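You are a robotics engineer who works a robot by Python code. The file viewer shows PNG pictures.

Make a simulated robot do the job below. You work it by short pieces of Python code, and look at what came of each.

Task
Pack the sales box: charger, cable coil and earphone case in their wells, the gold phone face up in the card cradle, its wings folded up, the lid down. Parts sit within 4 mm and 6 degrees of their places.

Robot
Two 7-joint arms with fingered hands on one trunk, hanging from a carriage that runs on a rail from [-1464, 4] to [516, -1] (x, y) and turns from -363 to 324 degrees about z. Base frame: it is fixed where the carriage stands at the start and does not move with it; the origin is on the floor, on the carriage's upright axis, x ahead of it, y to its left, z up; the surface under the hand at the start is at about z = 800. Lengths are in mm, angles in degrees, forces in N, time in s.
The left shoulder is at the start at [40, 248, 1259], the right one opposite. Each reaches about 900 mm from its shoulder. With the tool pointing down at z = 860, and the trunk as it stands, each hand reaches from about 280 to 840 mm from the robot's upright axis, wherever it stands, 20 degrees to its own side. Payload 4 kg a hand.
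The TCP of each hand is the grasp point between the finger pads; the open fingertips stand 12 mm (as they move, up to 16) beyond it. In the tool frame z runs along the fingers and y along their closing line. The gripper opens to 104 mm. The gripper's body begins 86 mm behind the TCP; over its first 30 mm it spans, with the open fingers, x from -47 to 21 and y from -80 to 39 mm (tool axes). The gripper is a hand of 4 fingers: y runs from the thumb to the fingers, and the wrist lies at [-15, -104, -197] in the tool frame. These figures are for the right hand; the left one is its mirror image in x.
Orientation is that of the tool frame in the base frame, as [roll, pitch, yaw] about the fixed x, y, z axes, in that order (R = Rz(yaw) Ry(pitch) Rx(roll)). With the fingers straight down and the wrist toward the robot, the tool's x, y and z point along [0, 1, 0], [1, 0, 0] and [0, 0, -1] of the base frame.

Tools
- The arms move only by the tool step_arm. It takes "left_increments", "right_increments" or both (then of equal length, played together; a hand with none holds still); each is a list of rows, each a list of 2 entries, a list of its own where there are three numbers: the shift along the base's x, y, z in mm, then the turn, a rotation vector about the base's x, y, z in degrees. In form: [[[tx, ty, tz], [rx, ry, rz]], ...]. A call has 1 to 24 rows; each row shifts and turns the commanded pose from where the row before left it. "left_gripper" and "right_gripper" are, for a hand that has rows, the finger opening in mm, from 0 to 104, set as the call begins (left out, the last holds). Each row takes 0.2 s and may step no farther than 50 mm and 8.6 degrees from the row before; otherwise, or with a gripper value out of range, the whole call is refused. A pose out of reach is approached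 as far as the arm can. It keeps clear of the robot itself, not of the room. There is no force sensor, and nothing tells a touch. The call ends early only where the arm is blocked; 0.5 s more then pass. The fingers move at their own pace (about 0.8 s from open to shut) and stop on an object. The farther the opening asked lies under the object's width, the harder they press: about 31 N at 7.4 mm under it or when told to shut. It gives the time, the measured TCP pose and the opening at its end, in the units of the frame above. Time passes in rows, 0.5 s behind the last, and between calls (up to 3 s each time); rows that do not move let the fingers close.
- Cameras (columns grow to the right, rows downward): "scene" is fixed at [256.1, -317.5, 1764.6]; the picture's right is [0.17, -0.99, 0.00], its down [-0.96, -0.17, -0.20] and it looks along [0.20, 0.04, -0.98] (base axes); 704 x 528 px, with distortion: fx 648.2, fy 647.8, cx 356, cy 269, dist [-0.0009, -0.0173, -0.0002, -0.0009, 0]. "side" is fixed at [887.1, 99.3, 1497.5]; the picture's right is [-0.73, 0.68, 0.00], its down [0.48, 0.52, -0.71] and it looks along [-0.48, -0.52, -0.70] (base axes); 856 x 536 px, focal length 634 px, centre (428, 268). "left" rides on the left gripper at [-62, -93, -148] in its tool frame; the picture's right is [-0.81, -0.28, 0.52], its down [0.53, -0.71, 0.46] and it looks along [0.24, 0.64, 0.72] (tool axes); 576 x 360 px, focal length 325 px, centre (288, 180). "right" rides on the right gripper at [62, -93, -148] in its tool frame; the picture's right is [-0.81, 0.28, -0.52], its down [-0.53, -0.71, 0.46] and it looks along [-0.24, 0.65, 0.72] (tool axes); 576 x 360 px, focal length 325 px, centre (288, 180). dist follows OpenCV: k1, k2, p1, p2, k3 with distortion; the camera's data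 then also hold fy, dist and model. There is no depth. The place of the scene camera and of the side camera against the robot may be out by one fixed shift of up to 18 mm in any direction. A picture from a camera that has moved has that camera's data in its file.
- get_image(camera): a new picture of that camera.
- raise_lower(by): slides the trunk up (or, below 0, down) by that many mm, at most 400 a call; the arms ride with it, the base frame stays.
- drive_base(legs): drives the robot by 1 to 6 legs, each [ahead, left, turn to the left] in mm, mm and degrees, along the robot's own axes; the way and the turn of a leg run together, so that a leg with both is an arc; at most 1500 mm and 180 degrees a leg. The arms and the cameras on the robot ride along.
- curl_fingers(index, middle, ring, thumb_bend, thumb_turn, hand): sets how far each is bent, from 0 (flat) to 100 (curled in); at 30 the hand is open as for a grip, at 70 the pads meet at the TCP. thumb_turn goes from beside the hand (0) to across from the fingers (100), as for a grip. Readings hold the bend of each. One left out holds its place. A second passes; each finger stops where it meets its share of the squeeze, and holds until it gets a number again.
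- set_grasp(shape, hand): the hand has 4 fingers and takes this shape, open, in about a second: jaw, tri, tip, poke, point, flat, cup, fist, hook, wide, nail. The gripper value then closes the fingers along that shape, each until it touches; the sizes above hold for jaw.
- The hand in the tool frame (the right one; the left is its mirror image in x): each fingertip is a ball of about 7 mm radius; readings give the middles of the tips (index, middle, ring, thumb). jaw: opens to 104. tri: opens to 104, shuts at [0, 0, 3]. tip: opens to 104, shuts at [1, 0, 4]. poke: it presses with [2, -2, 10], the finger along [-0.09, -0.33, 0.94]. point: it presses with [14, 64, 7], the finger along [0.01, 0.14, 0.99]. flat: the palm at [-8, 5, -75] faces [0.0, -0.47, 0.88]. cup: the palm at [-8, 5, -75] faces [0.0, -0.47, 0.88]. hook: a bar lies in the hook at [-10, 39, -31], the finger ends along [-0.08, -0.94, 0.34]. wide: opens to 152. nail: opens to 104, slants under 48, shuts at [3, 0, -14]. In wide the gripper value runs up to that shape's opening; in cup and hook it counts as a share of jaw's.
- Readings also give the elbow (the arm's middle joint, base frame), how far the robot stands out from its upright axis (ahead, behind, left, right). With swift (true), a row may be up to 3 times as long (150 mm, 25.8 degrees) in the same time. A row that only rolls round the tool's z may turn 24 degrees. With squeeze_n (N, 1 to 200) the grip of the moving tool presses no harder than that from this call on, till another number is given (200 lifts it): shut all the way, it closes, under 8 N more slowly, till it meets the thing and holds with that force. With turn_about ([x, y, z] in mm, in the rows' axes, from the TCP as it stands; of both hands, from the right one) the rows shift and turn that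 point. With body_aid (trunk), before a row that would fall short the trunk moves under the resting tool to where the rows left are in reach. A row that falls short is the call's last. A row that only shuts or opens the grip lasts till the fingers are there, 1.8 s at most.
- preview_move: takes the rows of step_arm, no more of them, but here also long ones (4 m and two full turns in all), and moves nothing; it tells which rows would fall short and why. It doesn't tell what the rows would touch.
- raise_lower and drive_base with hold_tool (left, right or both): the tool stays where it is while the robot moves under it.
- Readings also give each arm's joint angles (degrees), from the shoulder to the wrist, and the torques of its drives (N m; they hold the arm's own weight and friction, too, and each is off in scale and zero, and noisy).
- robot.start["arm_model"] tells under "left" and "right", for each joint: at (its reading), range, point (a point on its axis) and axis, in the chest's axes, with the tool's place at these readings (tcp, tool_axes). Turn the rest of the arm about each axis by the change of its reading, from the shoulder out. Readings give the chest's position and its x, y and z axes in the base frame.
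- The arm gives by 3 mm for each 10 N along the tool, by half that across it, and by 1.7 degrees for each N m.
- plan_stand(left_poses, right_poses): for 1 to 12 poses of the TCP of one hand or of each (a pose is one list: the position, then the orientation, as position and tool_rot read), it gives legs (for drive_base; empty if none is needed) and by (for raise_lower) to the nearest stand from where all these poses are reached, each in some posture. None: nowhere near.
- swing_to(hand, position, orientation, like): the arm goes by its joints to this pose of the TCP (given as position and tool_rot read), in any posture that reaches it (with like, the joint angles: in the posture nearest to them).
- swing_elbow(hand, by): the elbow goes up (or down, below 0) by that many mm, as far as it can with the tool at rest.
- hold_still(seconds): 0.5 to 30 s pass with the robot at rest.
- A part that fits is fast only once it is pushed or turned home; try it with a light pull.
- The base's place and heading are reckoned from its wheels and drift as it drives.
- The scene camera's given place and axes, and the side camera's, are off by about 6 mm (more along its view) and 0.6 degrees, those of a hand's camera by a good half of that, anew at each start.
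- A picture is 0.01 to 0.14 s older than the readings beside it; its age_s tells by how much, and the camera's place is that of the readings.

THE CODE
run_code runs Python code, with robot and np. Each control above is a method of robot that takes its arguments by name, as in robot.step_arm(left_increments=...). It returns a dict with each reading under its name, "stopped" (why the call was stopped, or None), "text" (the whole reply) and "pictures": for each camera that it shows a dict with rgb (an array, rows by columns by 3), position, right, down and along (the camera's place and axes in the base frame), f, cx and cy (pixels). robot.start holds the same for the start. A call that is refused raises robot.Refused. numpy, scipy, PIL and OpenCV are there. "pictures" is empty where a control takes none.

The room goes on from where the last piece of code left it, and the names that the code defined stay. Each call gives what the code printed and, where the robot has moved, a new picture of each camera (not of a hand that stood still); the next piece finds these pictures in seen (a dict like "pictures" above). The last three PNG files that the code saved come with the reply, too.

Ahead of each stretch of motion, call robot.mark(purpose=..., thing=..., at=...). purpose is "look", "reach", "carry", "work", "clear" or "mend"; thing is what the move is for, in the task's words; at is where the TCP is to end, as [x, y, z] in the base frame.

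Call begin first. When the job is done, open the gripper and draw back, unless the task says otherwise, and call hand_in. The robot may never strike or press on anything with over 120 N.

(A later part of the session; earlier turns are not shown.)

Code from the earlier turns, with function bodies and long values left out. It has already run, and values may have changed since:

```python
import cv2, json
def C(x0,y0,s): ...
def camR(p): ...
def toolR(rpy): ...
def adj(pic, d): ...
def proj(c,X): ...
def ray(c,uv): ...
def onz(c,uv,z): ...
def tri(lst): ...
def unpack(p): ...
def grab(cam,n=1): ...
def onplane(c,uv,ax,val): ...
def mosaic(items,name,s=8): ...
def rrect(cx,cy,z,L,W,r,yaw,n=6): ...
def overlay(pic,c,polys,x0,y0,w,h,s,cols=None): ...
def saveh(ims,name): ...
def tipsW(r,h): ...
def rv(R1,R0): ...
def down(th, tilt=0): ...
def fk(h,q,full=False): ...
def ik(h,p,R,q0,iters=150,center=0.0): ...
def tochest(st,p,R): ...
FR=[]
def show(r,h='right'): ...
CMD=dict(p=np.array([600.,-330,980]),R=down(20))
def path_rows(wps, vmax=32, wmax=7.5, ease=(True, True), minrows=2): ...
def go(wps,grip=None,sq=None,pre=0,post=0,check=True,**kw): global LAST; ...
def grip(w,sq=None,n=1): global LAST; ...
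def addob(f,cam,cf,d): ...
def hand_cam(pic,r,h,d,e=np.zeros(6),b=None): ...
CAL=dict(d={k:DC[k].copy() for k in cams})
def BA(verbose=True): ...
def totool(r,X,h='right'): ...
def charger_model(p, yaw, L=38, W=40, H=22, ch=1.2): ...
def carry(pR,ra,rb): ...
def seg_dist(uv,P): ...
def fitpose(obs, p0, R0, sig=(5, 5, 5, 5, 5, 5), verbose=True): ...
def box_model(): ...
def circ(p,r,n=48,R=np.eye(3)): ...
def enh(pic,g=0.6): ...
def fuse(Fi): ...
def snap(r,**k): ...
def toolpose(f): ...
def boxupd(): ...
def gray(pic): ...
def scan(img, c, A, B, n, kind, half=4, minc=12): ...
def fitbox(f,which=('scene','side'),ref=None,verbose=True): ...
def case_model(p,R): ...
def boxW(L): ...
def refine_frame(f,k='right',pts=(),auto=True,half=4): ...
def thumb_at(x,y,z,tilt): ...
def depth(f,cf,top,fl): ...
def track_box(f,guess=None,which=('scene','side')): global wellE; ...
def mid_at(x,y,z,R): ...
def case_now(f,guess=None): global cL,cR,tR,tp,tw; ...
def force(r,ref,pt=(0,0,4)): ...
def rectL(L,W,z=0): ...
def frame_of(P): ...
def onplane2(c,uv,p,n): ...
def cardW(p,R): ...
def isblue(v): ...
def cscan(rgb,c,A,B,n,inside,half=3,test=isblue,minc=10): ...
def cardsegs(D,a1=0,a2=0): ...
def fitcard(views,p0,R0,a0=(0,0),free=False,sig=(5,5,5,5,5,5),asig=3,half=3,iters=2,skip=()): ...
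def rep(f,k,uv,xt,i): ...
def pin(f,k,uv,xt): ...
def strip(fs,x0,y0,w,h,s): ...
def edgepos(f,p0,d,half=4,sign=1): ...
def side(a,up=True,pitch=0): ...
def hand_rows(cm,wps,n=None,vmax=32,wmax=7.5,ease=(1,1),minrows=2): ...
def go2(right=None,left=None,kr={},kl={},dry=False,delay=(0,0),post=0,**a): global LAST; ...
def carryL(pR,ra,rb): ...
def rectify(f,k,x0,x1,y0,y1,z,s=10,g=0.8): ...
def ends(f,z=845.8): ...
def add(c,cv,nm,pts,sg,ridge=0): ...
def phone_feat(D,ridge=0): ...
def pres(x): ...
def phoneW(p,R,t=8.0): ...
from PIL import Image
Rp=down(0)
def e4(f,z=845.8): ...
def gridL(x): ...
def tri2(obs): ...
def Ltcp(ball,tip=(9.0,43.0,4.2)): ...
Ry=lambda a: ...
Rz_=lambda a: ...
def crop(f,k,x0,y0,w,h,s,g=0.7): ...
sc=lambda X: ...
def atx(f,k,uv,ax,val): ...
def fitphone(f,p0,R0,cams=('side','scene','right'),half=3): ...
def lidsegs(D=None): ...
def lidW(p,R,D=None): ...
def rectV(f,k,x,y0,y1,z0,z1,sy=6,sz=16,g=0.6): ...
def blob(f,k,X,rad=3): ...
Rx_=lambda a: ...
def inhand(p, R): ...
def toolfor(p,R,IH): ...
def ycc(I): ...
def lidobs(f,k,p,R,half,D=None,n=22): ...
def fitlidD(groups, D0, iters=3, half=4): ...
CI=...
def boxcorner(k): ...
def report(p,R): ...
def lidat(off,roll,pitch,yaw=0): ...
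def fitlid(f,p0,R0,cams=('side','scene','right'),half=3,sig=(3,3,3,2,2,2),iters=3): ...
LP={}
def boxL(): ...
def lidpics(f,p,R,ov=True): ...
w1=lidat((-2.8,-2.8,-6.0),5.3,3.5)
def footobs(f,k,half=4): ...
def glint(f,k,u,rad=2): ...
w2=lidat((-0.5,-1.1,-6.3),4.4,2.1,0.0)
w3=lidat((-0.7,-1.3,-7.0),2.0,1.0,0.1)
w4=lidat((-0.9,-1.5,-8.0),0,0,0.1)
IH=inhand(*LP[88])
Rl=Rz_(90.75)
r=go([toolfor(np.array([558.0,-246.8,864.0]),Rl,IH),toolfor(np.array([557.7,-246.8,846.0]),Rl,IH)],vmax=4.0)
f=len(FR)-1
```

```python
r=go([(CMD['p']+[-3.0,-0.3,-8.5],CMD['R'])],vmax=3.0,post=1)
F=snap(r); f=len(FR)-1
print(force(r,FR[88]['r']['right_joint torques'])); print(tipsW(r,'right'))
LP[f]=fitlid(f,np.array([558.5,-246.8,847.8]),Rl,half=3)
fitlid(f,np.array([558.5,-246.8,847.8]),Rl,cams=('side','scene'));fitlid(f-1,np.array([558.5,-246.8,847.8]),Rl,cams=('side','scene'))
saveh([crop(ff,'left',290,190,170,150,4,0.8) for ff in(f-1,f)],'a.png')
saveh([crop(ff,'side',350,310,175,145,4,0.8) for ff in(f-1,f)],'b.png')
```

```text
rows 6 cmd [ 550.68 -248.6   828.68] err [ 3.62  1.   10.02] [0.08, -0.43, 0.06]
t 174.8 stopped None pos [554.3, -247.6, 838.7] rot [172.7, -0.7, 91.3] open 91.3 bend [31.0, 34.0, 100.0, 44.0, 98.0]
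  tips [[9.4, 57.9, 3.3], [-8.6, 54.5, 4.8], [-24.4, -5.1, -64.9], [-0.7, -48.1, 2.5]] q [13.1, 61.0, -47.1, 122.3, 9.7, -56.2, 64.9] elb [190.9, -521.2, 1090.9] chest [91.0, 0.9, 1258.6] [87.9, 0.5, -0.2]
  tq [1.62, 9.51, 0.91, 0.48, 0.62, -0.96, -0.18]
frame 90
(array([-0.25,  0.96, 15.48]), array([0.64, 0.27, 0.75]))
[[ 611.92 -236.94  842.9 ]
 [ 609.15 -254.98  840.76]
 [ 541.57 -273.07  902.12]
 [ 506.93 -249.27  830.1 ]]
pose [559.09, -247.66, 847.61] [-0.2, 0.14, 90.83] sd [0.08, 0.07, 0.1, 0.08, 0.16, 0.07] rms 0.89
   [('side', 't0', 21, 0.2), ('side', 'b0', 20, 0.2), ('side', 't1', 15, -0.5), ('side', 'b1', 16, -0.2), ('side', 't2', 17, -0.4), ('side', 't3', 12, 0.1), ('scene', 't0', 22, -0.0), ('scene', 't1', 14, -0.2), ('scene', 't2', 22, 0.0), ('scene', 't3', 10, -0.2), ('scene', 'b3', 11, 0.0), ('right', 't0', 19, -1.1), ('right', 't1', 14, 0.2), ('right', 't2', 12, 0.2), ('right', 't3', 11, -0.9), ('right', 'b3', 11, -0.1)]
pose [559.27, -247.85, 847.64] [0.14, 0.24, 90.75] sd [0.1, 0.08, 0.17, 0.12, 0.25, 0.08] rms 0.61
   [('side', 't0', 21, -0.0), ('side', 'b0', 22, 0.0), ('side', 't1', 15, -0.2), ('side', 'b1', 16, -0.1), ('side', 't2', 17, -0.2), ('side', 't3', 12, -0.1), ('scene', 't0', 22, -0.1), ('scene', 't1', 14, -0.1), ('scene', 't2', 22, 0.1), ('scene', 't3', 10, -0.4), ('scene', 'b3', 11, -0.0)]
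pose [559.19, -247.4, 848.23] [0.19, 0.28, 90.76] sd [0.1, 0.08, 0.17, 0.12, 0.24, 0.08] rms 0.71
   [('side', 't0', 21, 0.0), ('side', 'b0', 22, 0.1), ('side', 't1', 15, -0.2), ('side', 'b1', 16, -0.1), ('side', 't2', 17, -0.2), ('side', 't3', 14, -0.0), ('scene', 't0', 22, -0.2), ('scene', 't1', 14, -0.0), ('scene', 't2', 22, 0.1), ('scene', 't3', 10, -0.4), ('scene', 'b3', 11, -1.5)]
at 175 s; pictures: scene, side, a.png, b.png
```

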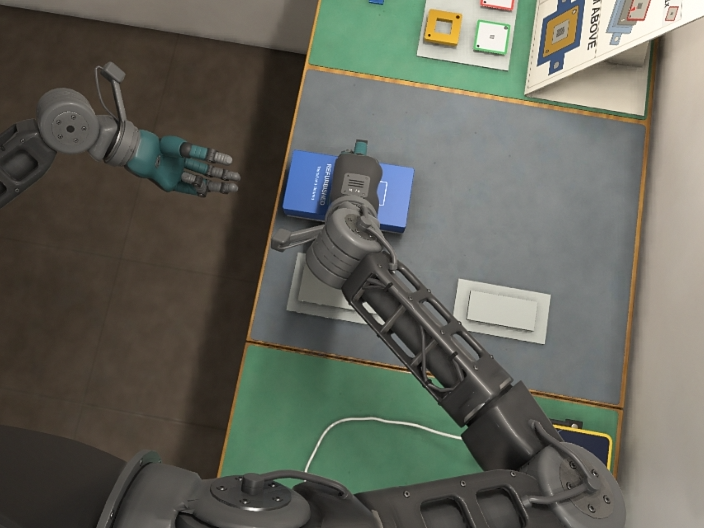

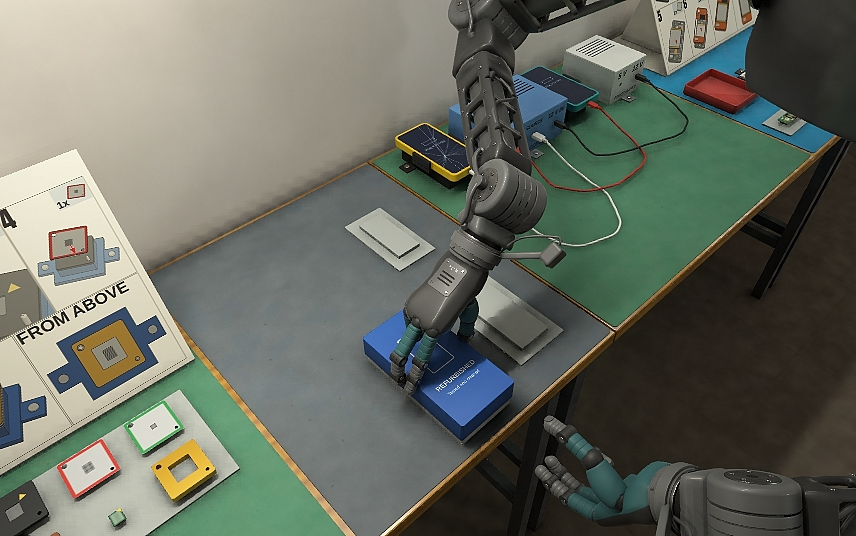

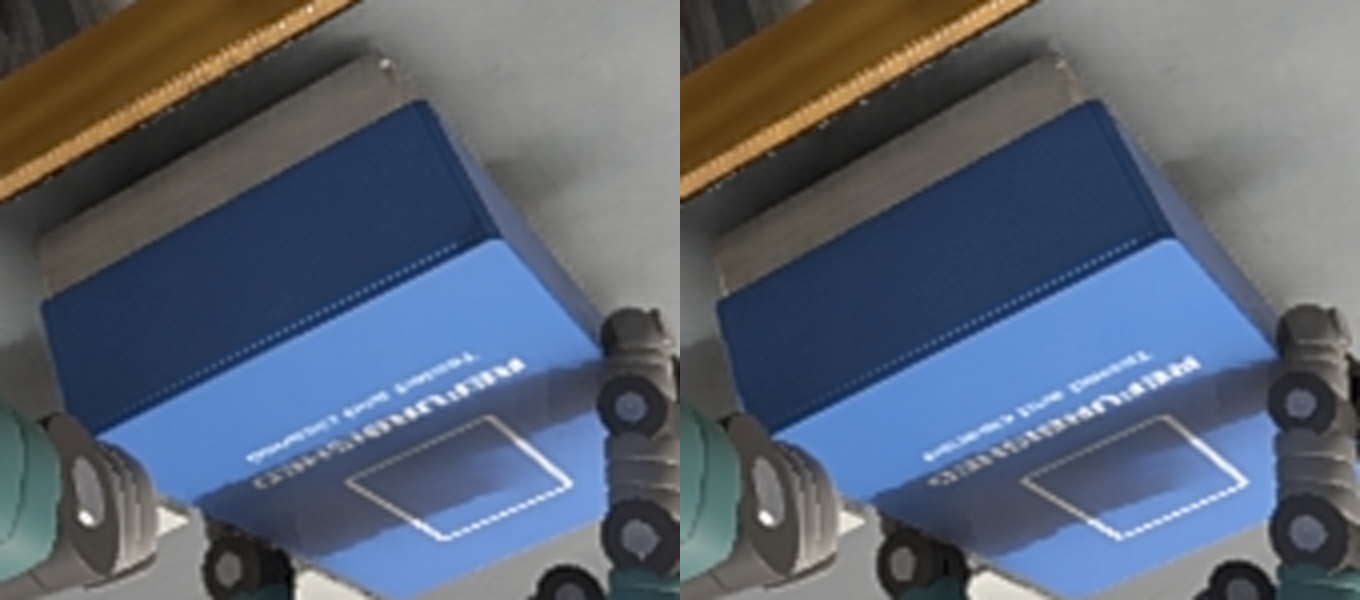

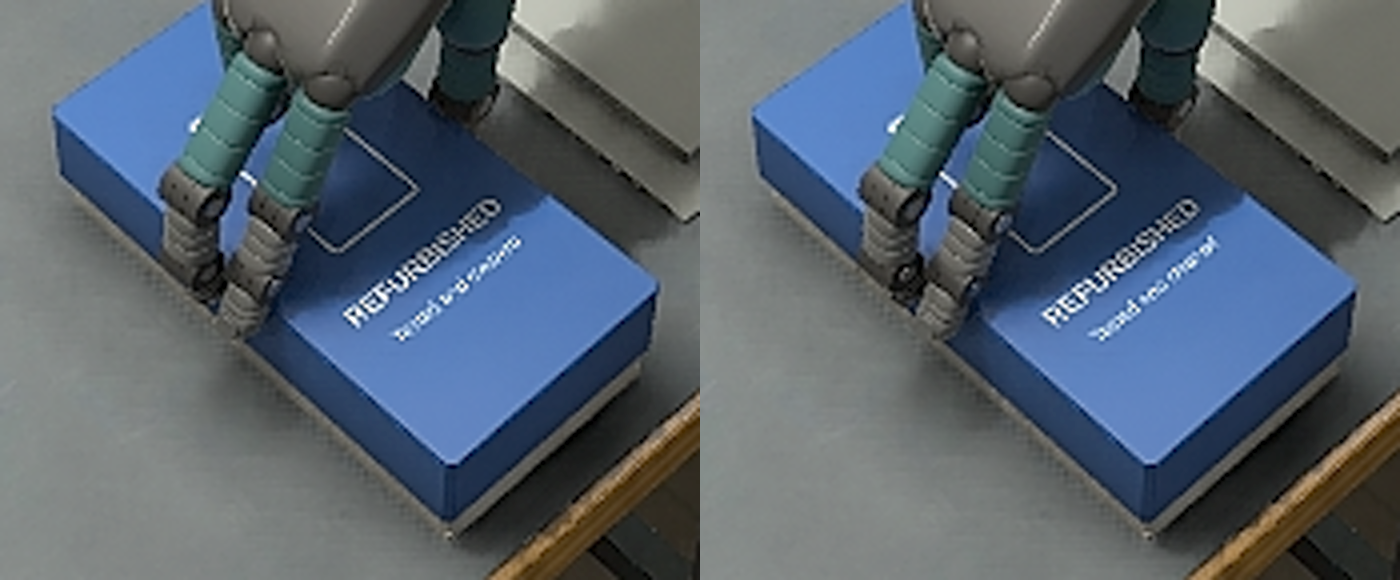

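```python
robot.mark(purpose='clear',thing='lid',at=[520,-400,985])
r=go([(CMD['p']+[3.2,0.6,9.3],CMD['R'])],minrows=2,vmax=10)
Rc=CMD['R']
r=go([(CMD['p']+[2.5,0,30],Rc),(np.array([545.,-300,935]),Rc),(np.array([520.,-400,985]),Rp)],grip=104,pre=2,vmax=30)
F=snap(r); f=len(FR)-1
LP[f]=fitlid(f,np.array([559,-247.5,847.6]),Rl,cams=('side','scene'))
lidpics(f,*LP[f],ov=False)
```

```text
rows 3 cmd [ 553.88 -248.    837.98] err [ 0.52 -0.6   2.32] [-0.03, 0.07, -0.04]
t 175.6 stopped None pos [554.4, -248.6, 840.3] rot [173.2, -0.6, 91.2] open 91.4 bend [31.0, 34.0, 100.0, 44.0, 98.0]
  tips [[9.4, 57.9, 3.3], [-8.6, 54.5, 4.8], [-24.4, -5.1, -64.9], [-0.7, -48.1, 2.5]] q [13.4, 61.1, -47.0, 122.5, 10.5, -56.7, 64.4] elb [191.3, -518.5, 1089.1] chest [91.3, 0.8, 1258.8] [87.9, 0.5, -0.2]
  tq [7.32, 9.04, 5.7, 4.33, -0.4, -0.16, 0.01]
rows 12 cmd [ 520. -400.  985.] err [1.2 1.5 1.9] [0.1, 0.1, 0.2]
t 179.9 stopped None pos [521.2, -398.5, 986.9] rot [-179.9, -0.1, 90.2] open 102.5 bend [31.0, 30.0, 95.0, 30.0, 97.0]
  tips [[9.4, 57.9, 3.3], [-9.1, 59.2, 4.1], [-25.0, -7.2, -54.4], [-0.2, -58.7, 1.5]] q [17.8, 104.9, -38.5, 130.6, 55.5, -38.2, 54.6] elb [133.0, -566.0, 1328.6] chest [91.0, 0.8, 1259.3] [87.9, 0.5, -0.2]
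  tq [7.02, 11.91, 7.14, -0.41, -0.44, 0.45, 0.08]
frame 91
pose [556.85, -248.31, 848.0] [0.47, 0.16, 90.76] sd [0.08, 0.08, 0.14, 0.11, 0.19, 0.07] rms 0.61
   [('side', 't0', 21, 0.1), ('side', 'b0', 22, 0.2), ('side', 't1', 22, -0.2), ('side', 'b1', 22, -0.1), ('side', 't2', 22, -0.2), ('side', 't3', 22, 0.0), ('scene', 't0', 22, -0.3), ('scene', 't1', 22, -0.2), ('scene', 't2', 22, 0.2), ('scene', 't3', 22, -0.2), ('scene', 'b3', 22, -0.8)]
at 180 s; pictures: scene, right, side, a.png, b.png, c.png
```

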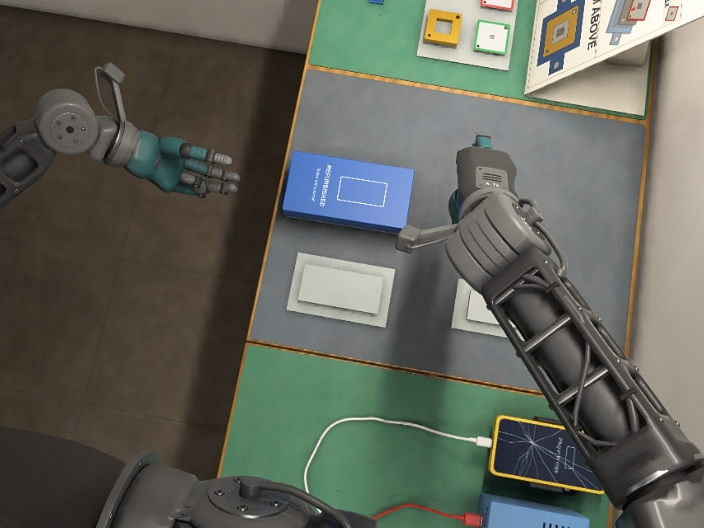

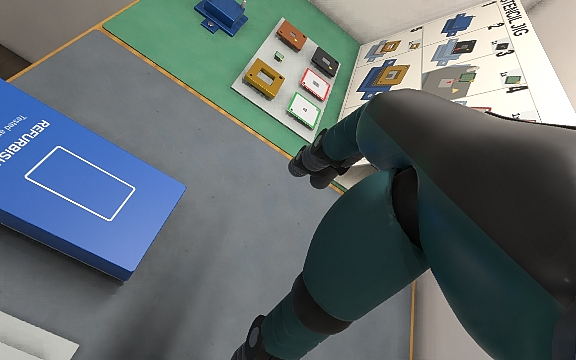

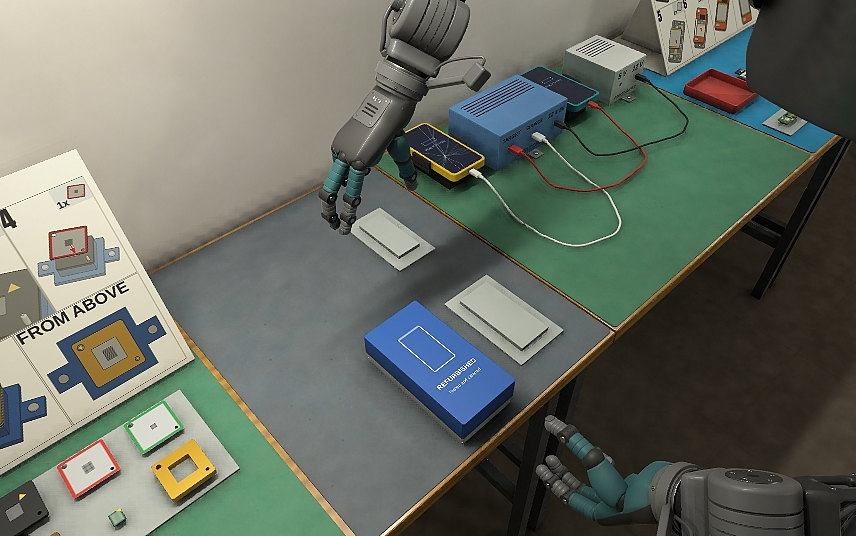

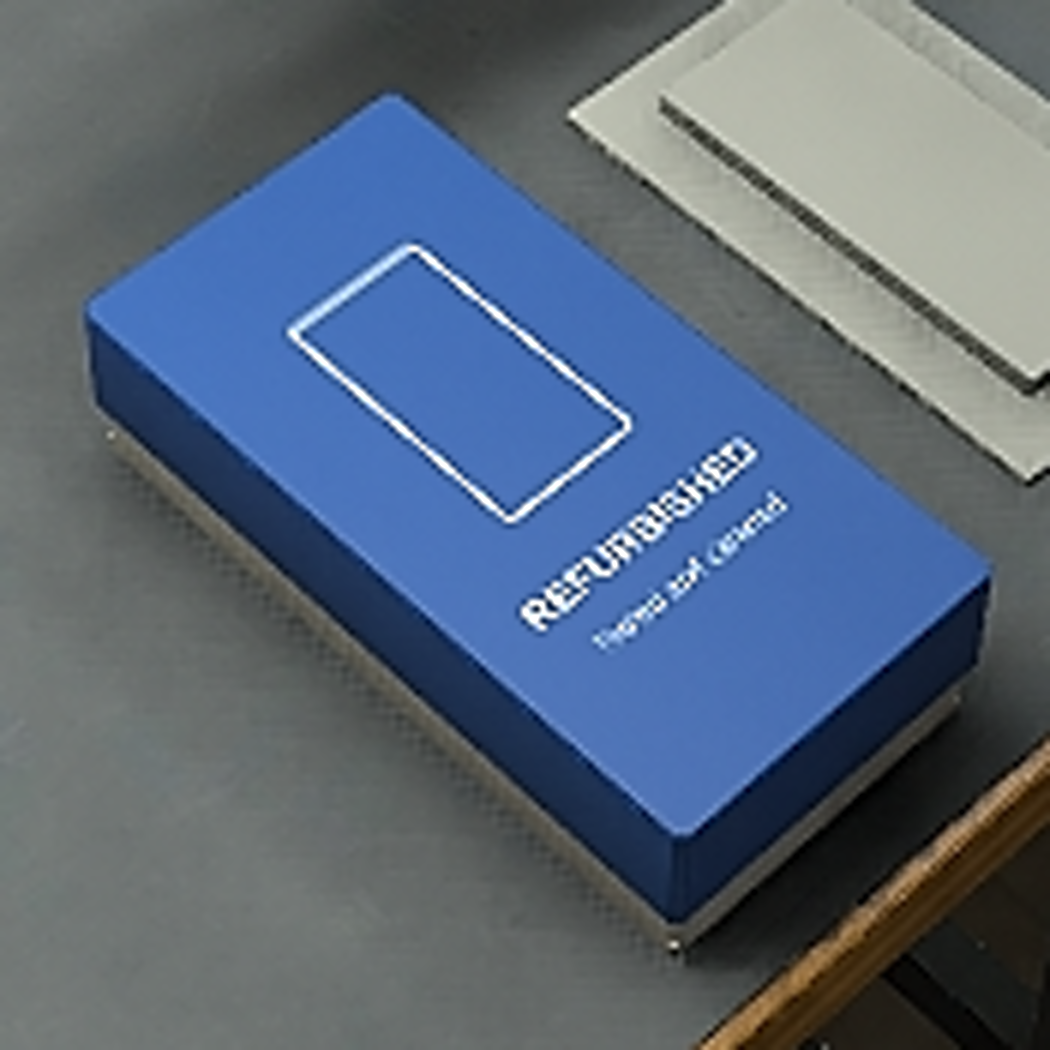

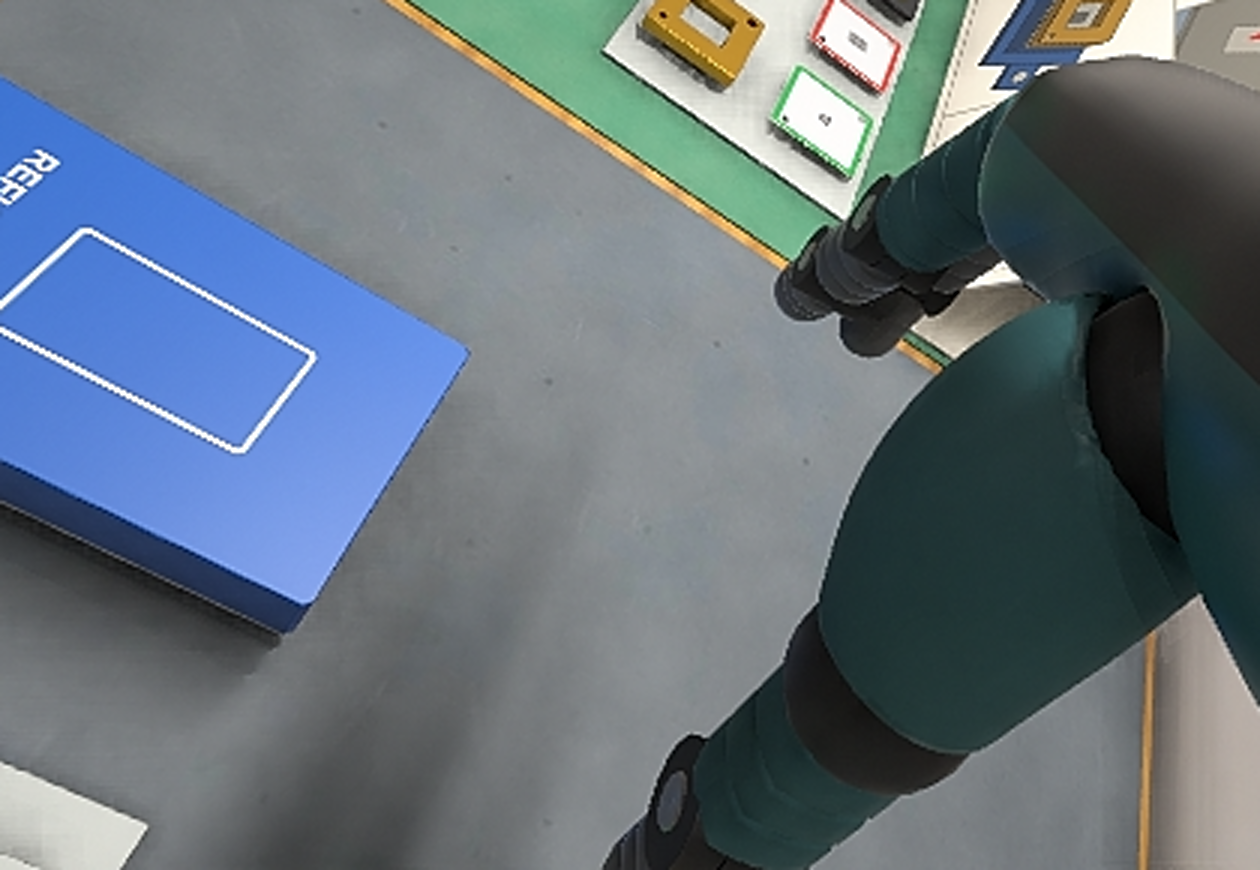

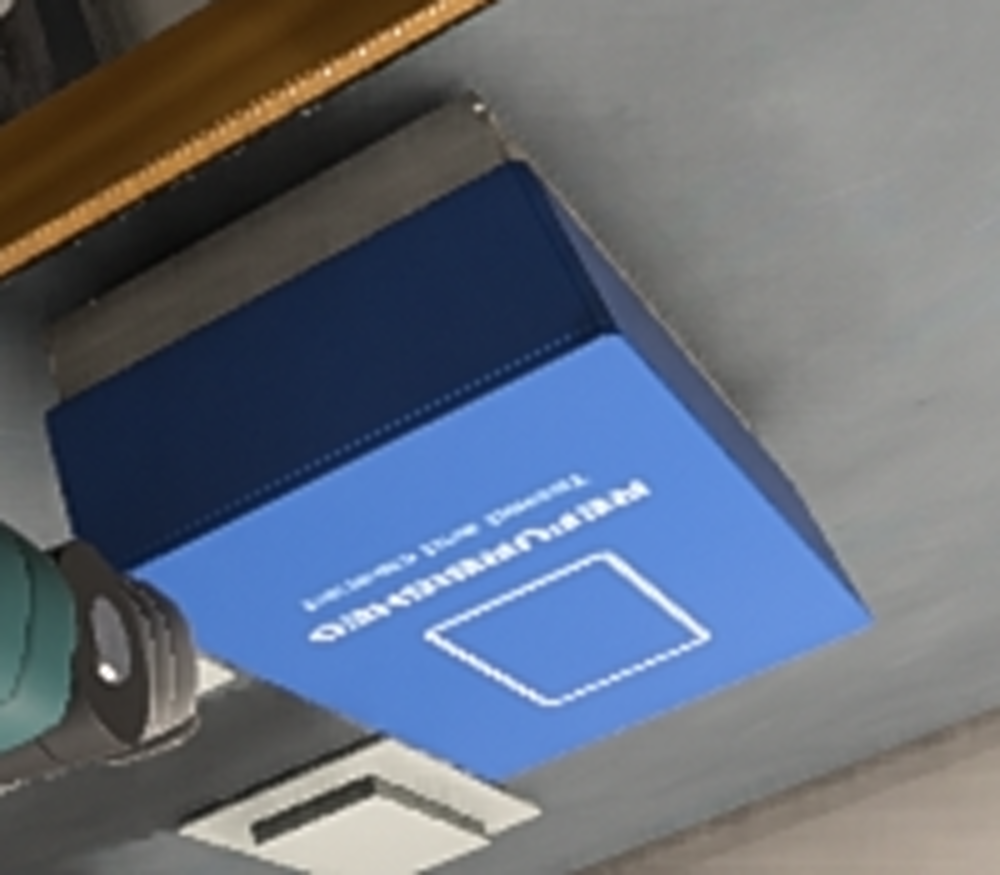

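```python
a=robot.start['pictures']; b=FR[-1]['pic']
Image.fromarray(np.vstack([a['side']['rgb'],b['side']['rgb']])).save('a.png')
Image.fromarray(np.hstack([a['scene']['rgb'],b['scene']['rgb']])).save('b.png')
p,R=LP[91]
print([(R@np.array([sx*90.7,sy*45.75,0])+p)[2].round(1) for sx in(1,-1) for sy in(1,-1)])
print(FR[-1]['r']['text'])
```

```text
[np.float64(848.1), np.float64(847.4), np.float64(848.6), np.float64(847.9)]
time_s: 179.9
left_position: [552.3, -68.4, 850.3]
left_tool_rot: [-94.1, -2.4, 179.1]
left_opening: 71.2
left_shape: tri
left_bend: [42.0, 42.0, 95.0, 43.0, 99.0]
left_fingertips: [[-8.7, 42.7, 3.8], [9.1, 43.4, 3.3], [25.3, -6.9, -56.2], [0.1, -44.0, 2.3]]
left_joint angles: [21.9, 20.0, -43.8, 90.1, 70.5, -64.7, 122.3]
left_joint torques: [11.94, -0.59, 3.73, 7.57, 0.68, 0.25, -0.1]
left_elbow: [266.7, 338.4, 979.2]
right_position: [521.2, -398.5, 986.9]
right_tool_rot: [-179.9, -0.1, 90.2]
right_opening: 102.5
right_shape: tri
right_bend: [31.0, 30.0, 95.0, 30.0, 97.0]
right_fingertips: [[9.4, 57.9, 3.3], [-9.1, 59.2, 4.1], [-25.0, -7.2, -54.4], [-0.2, -58.7, 1.5]]
right_joint angles: [17.8, 104.9, -38.5, 130.6, 55.5, -38.2, 54.6]
right_joint torques: [7.02, 11.91, 7.14, -0.41, -0.44, 0.45, 0.08]
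right_elbow: [133.0, -566.0, 1328.6]
right joints allow a turn about the tool's z of: [80.0, -10.0]
trunk travel left (down, up): [-381.0, 382.0]
robot x, y, heading: [87.9, 0.5, -0.2]
stands out: [548.0, 94.0, 419.0, 642.0]
chest position: [91.0, 0.8, 1259.3]
chest axes: [[1.0, 0.0001, 0.0], [-0.0001, 1.0, 0.0], [0.0, 0.0, 1.0]]
at 180 s; pictures: a.png, b.png
```

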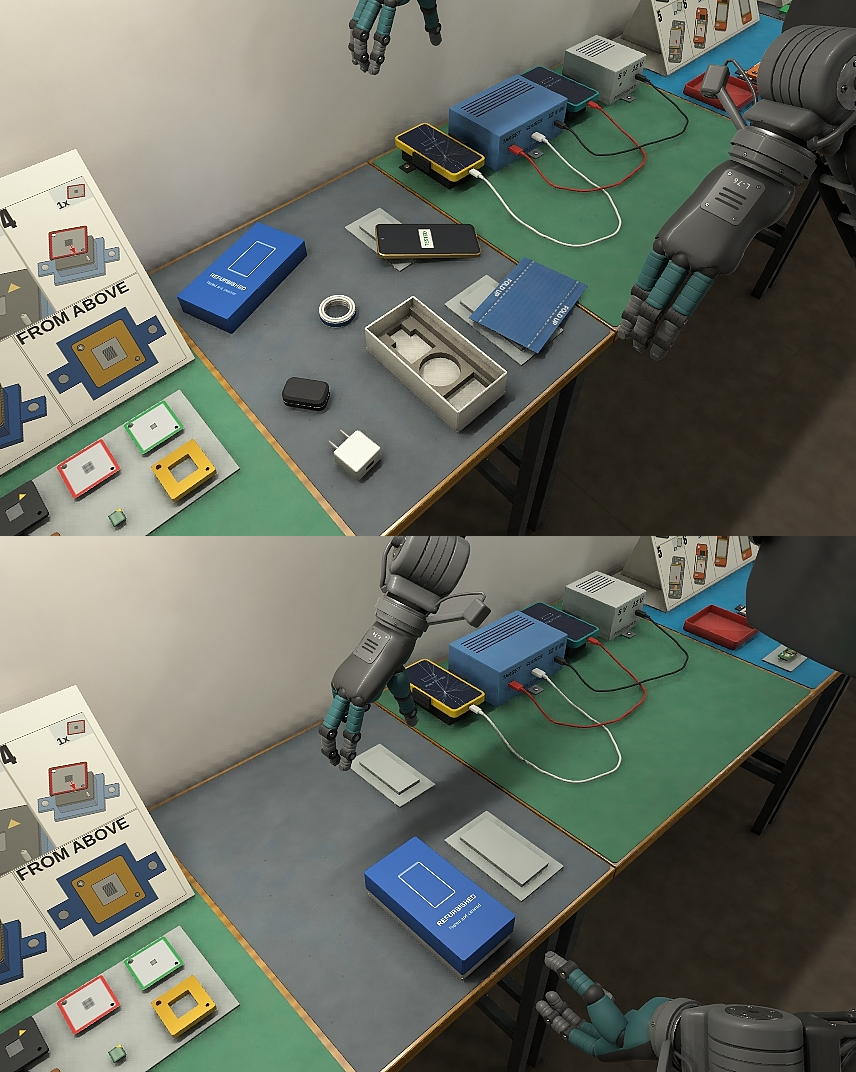

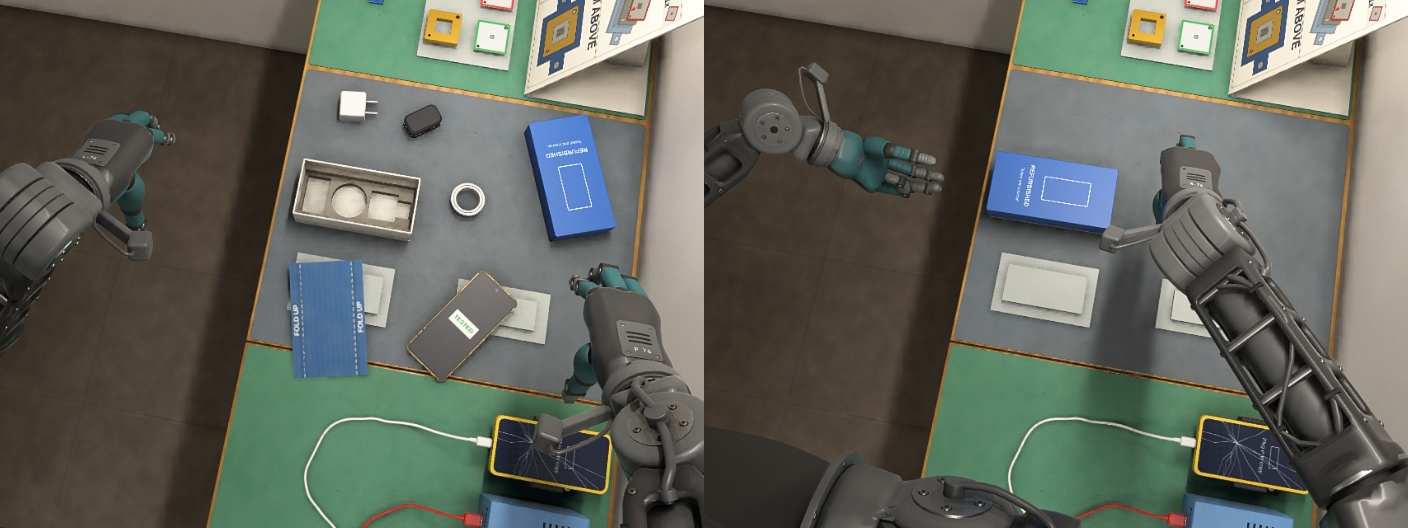

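Request:
hand_in()

```text
Handed in.
```

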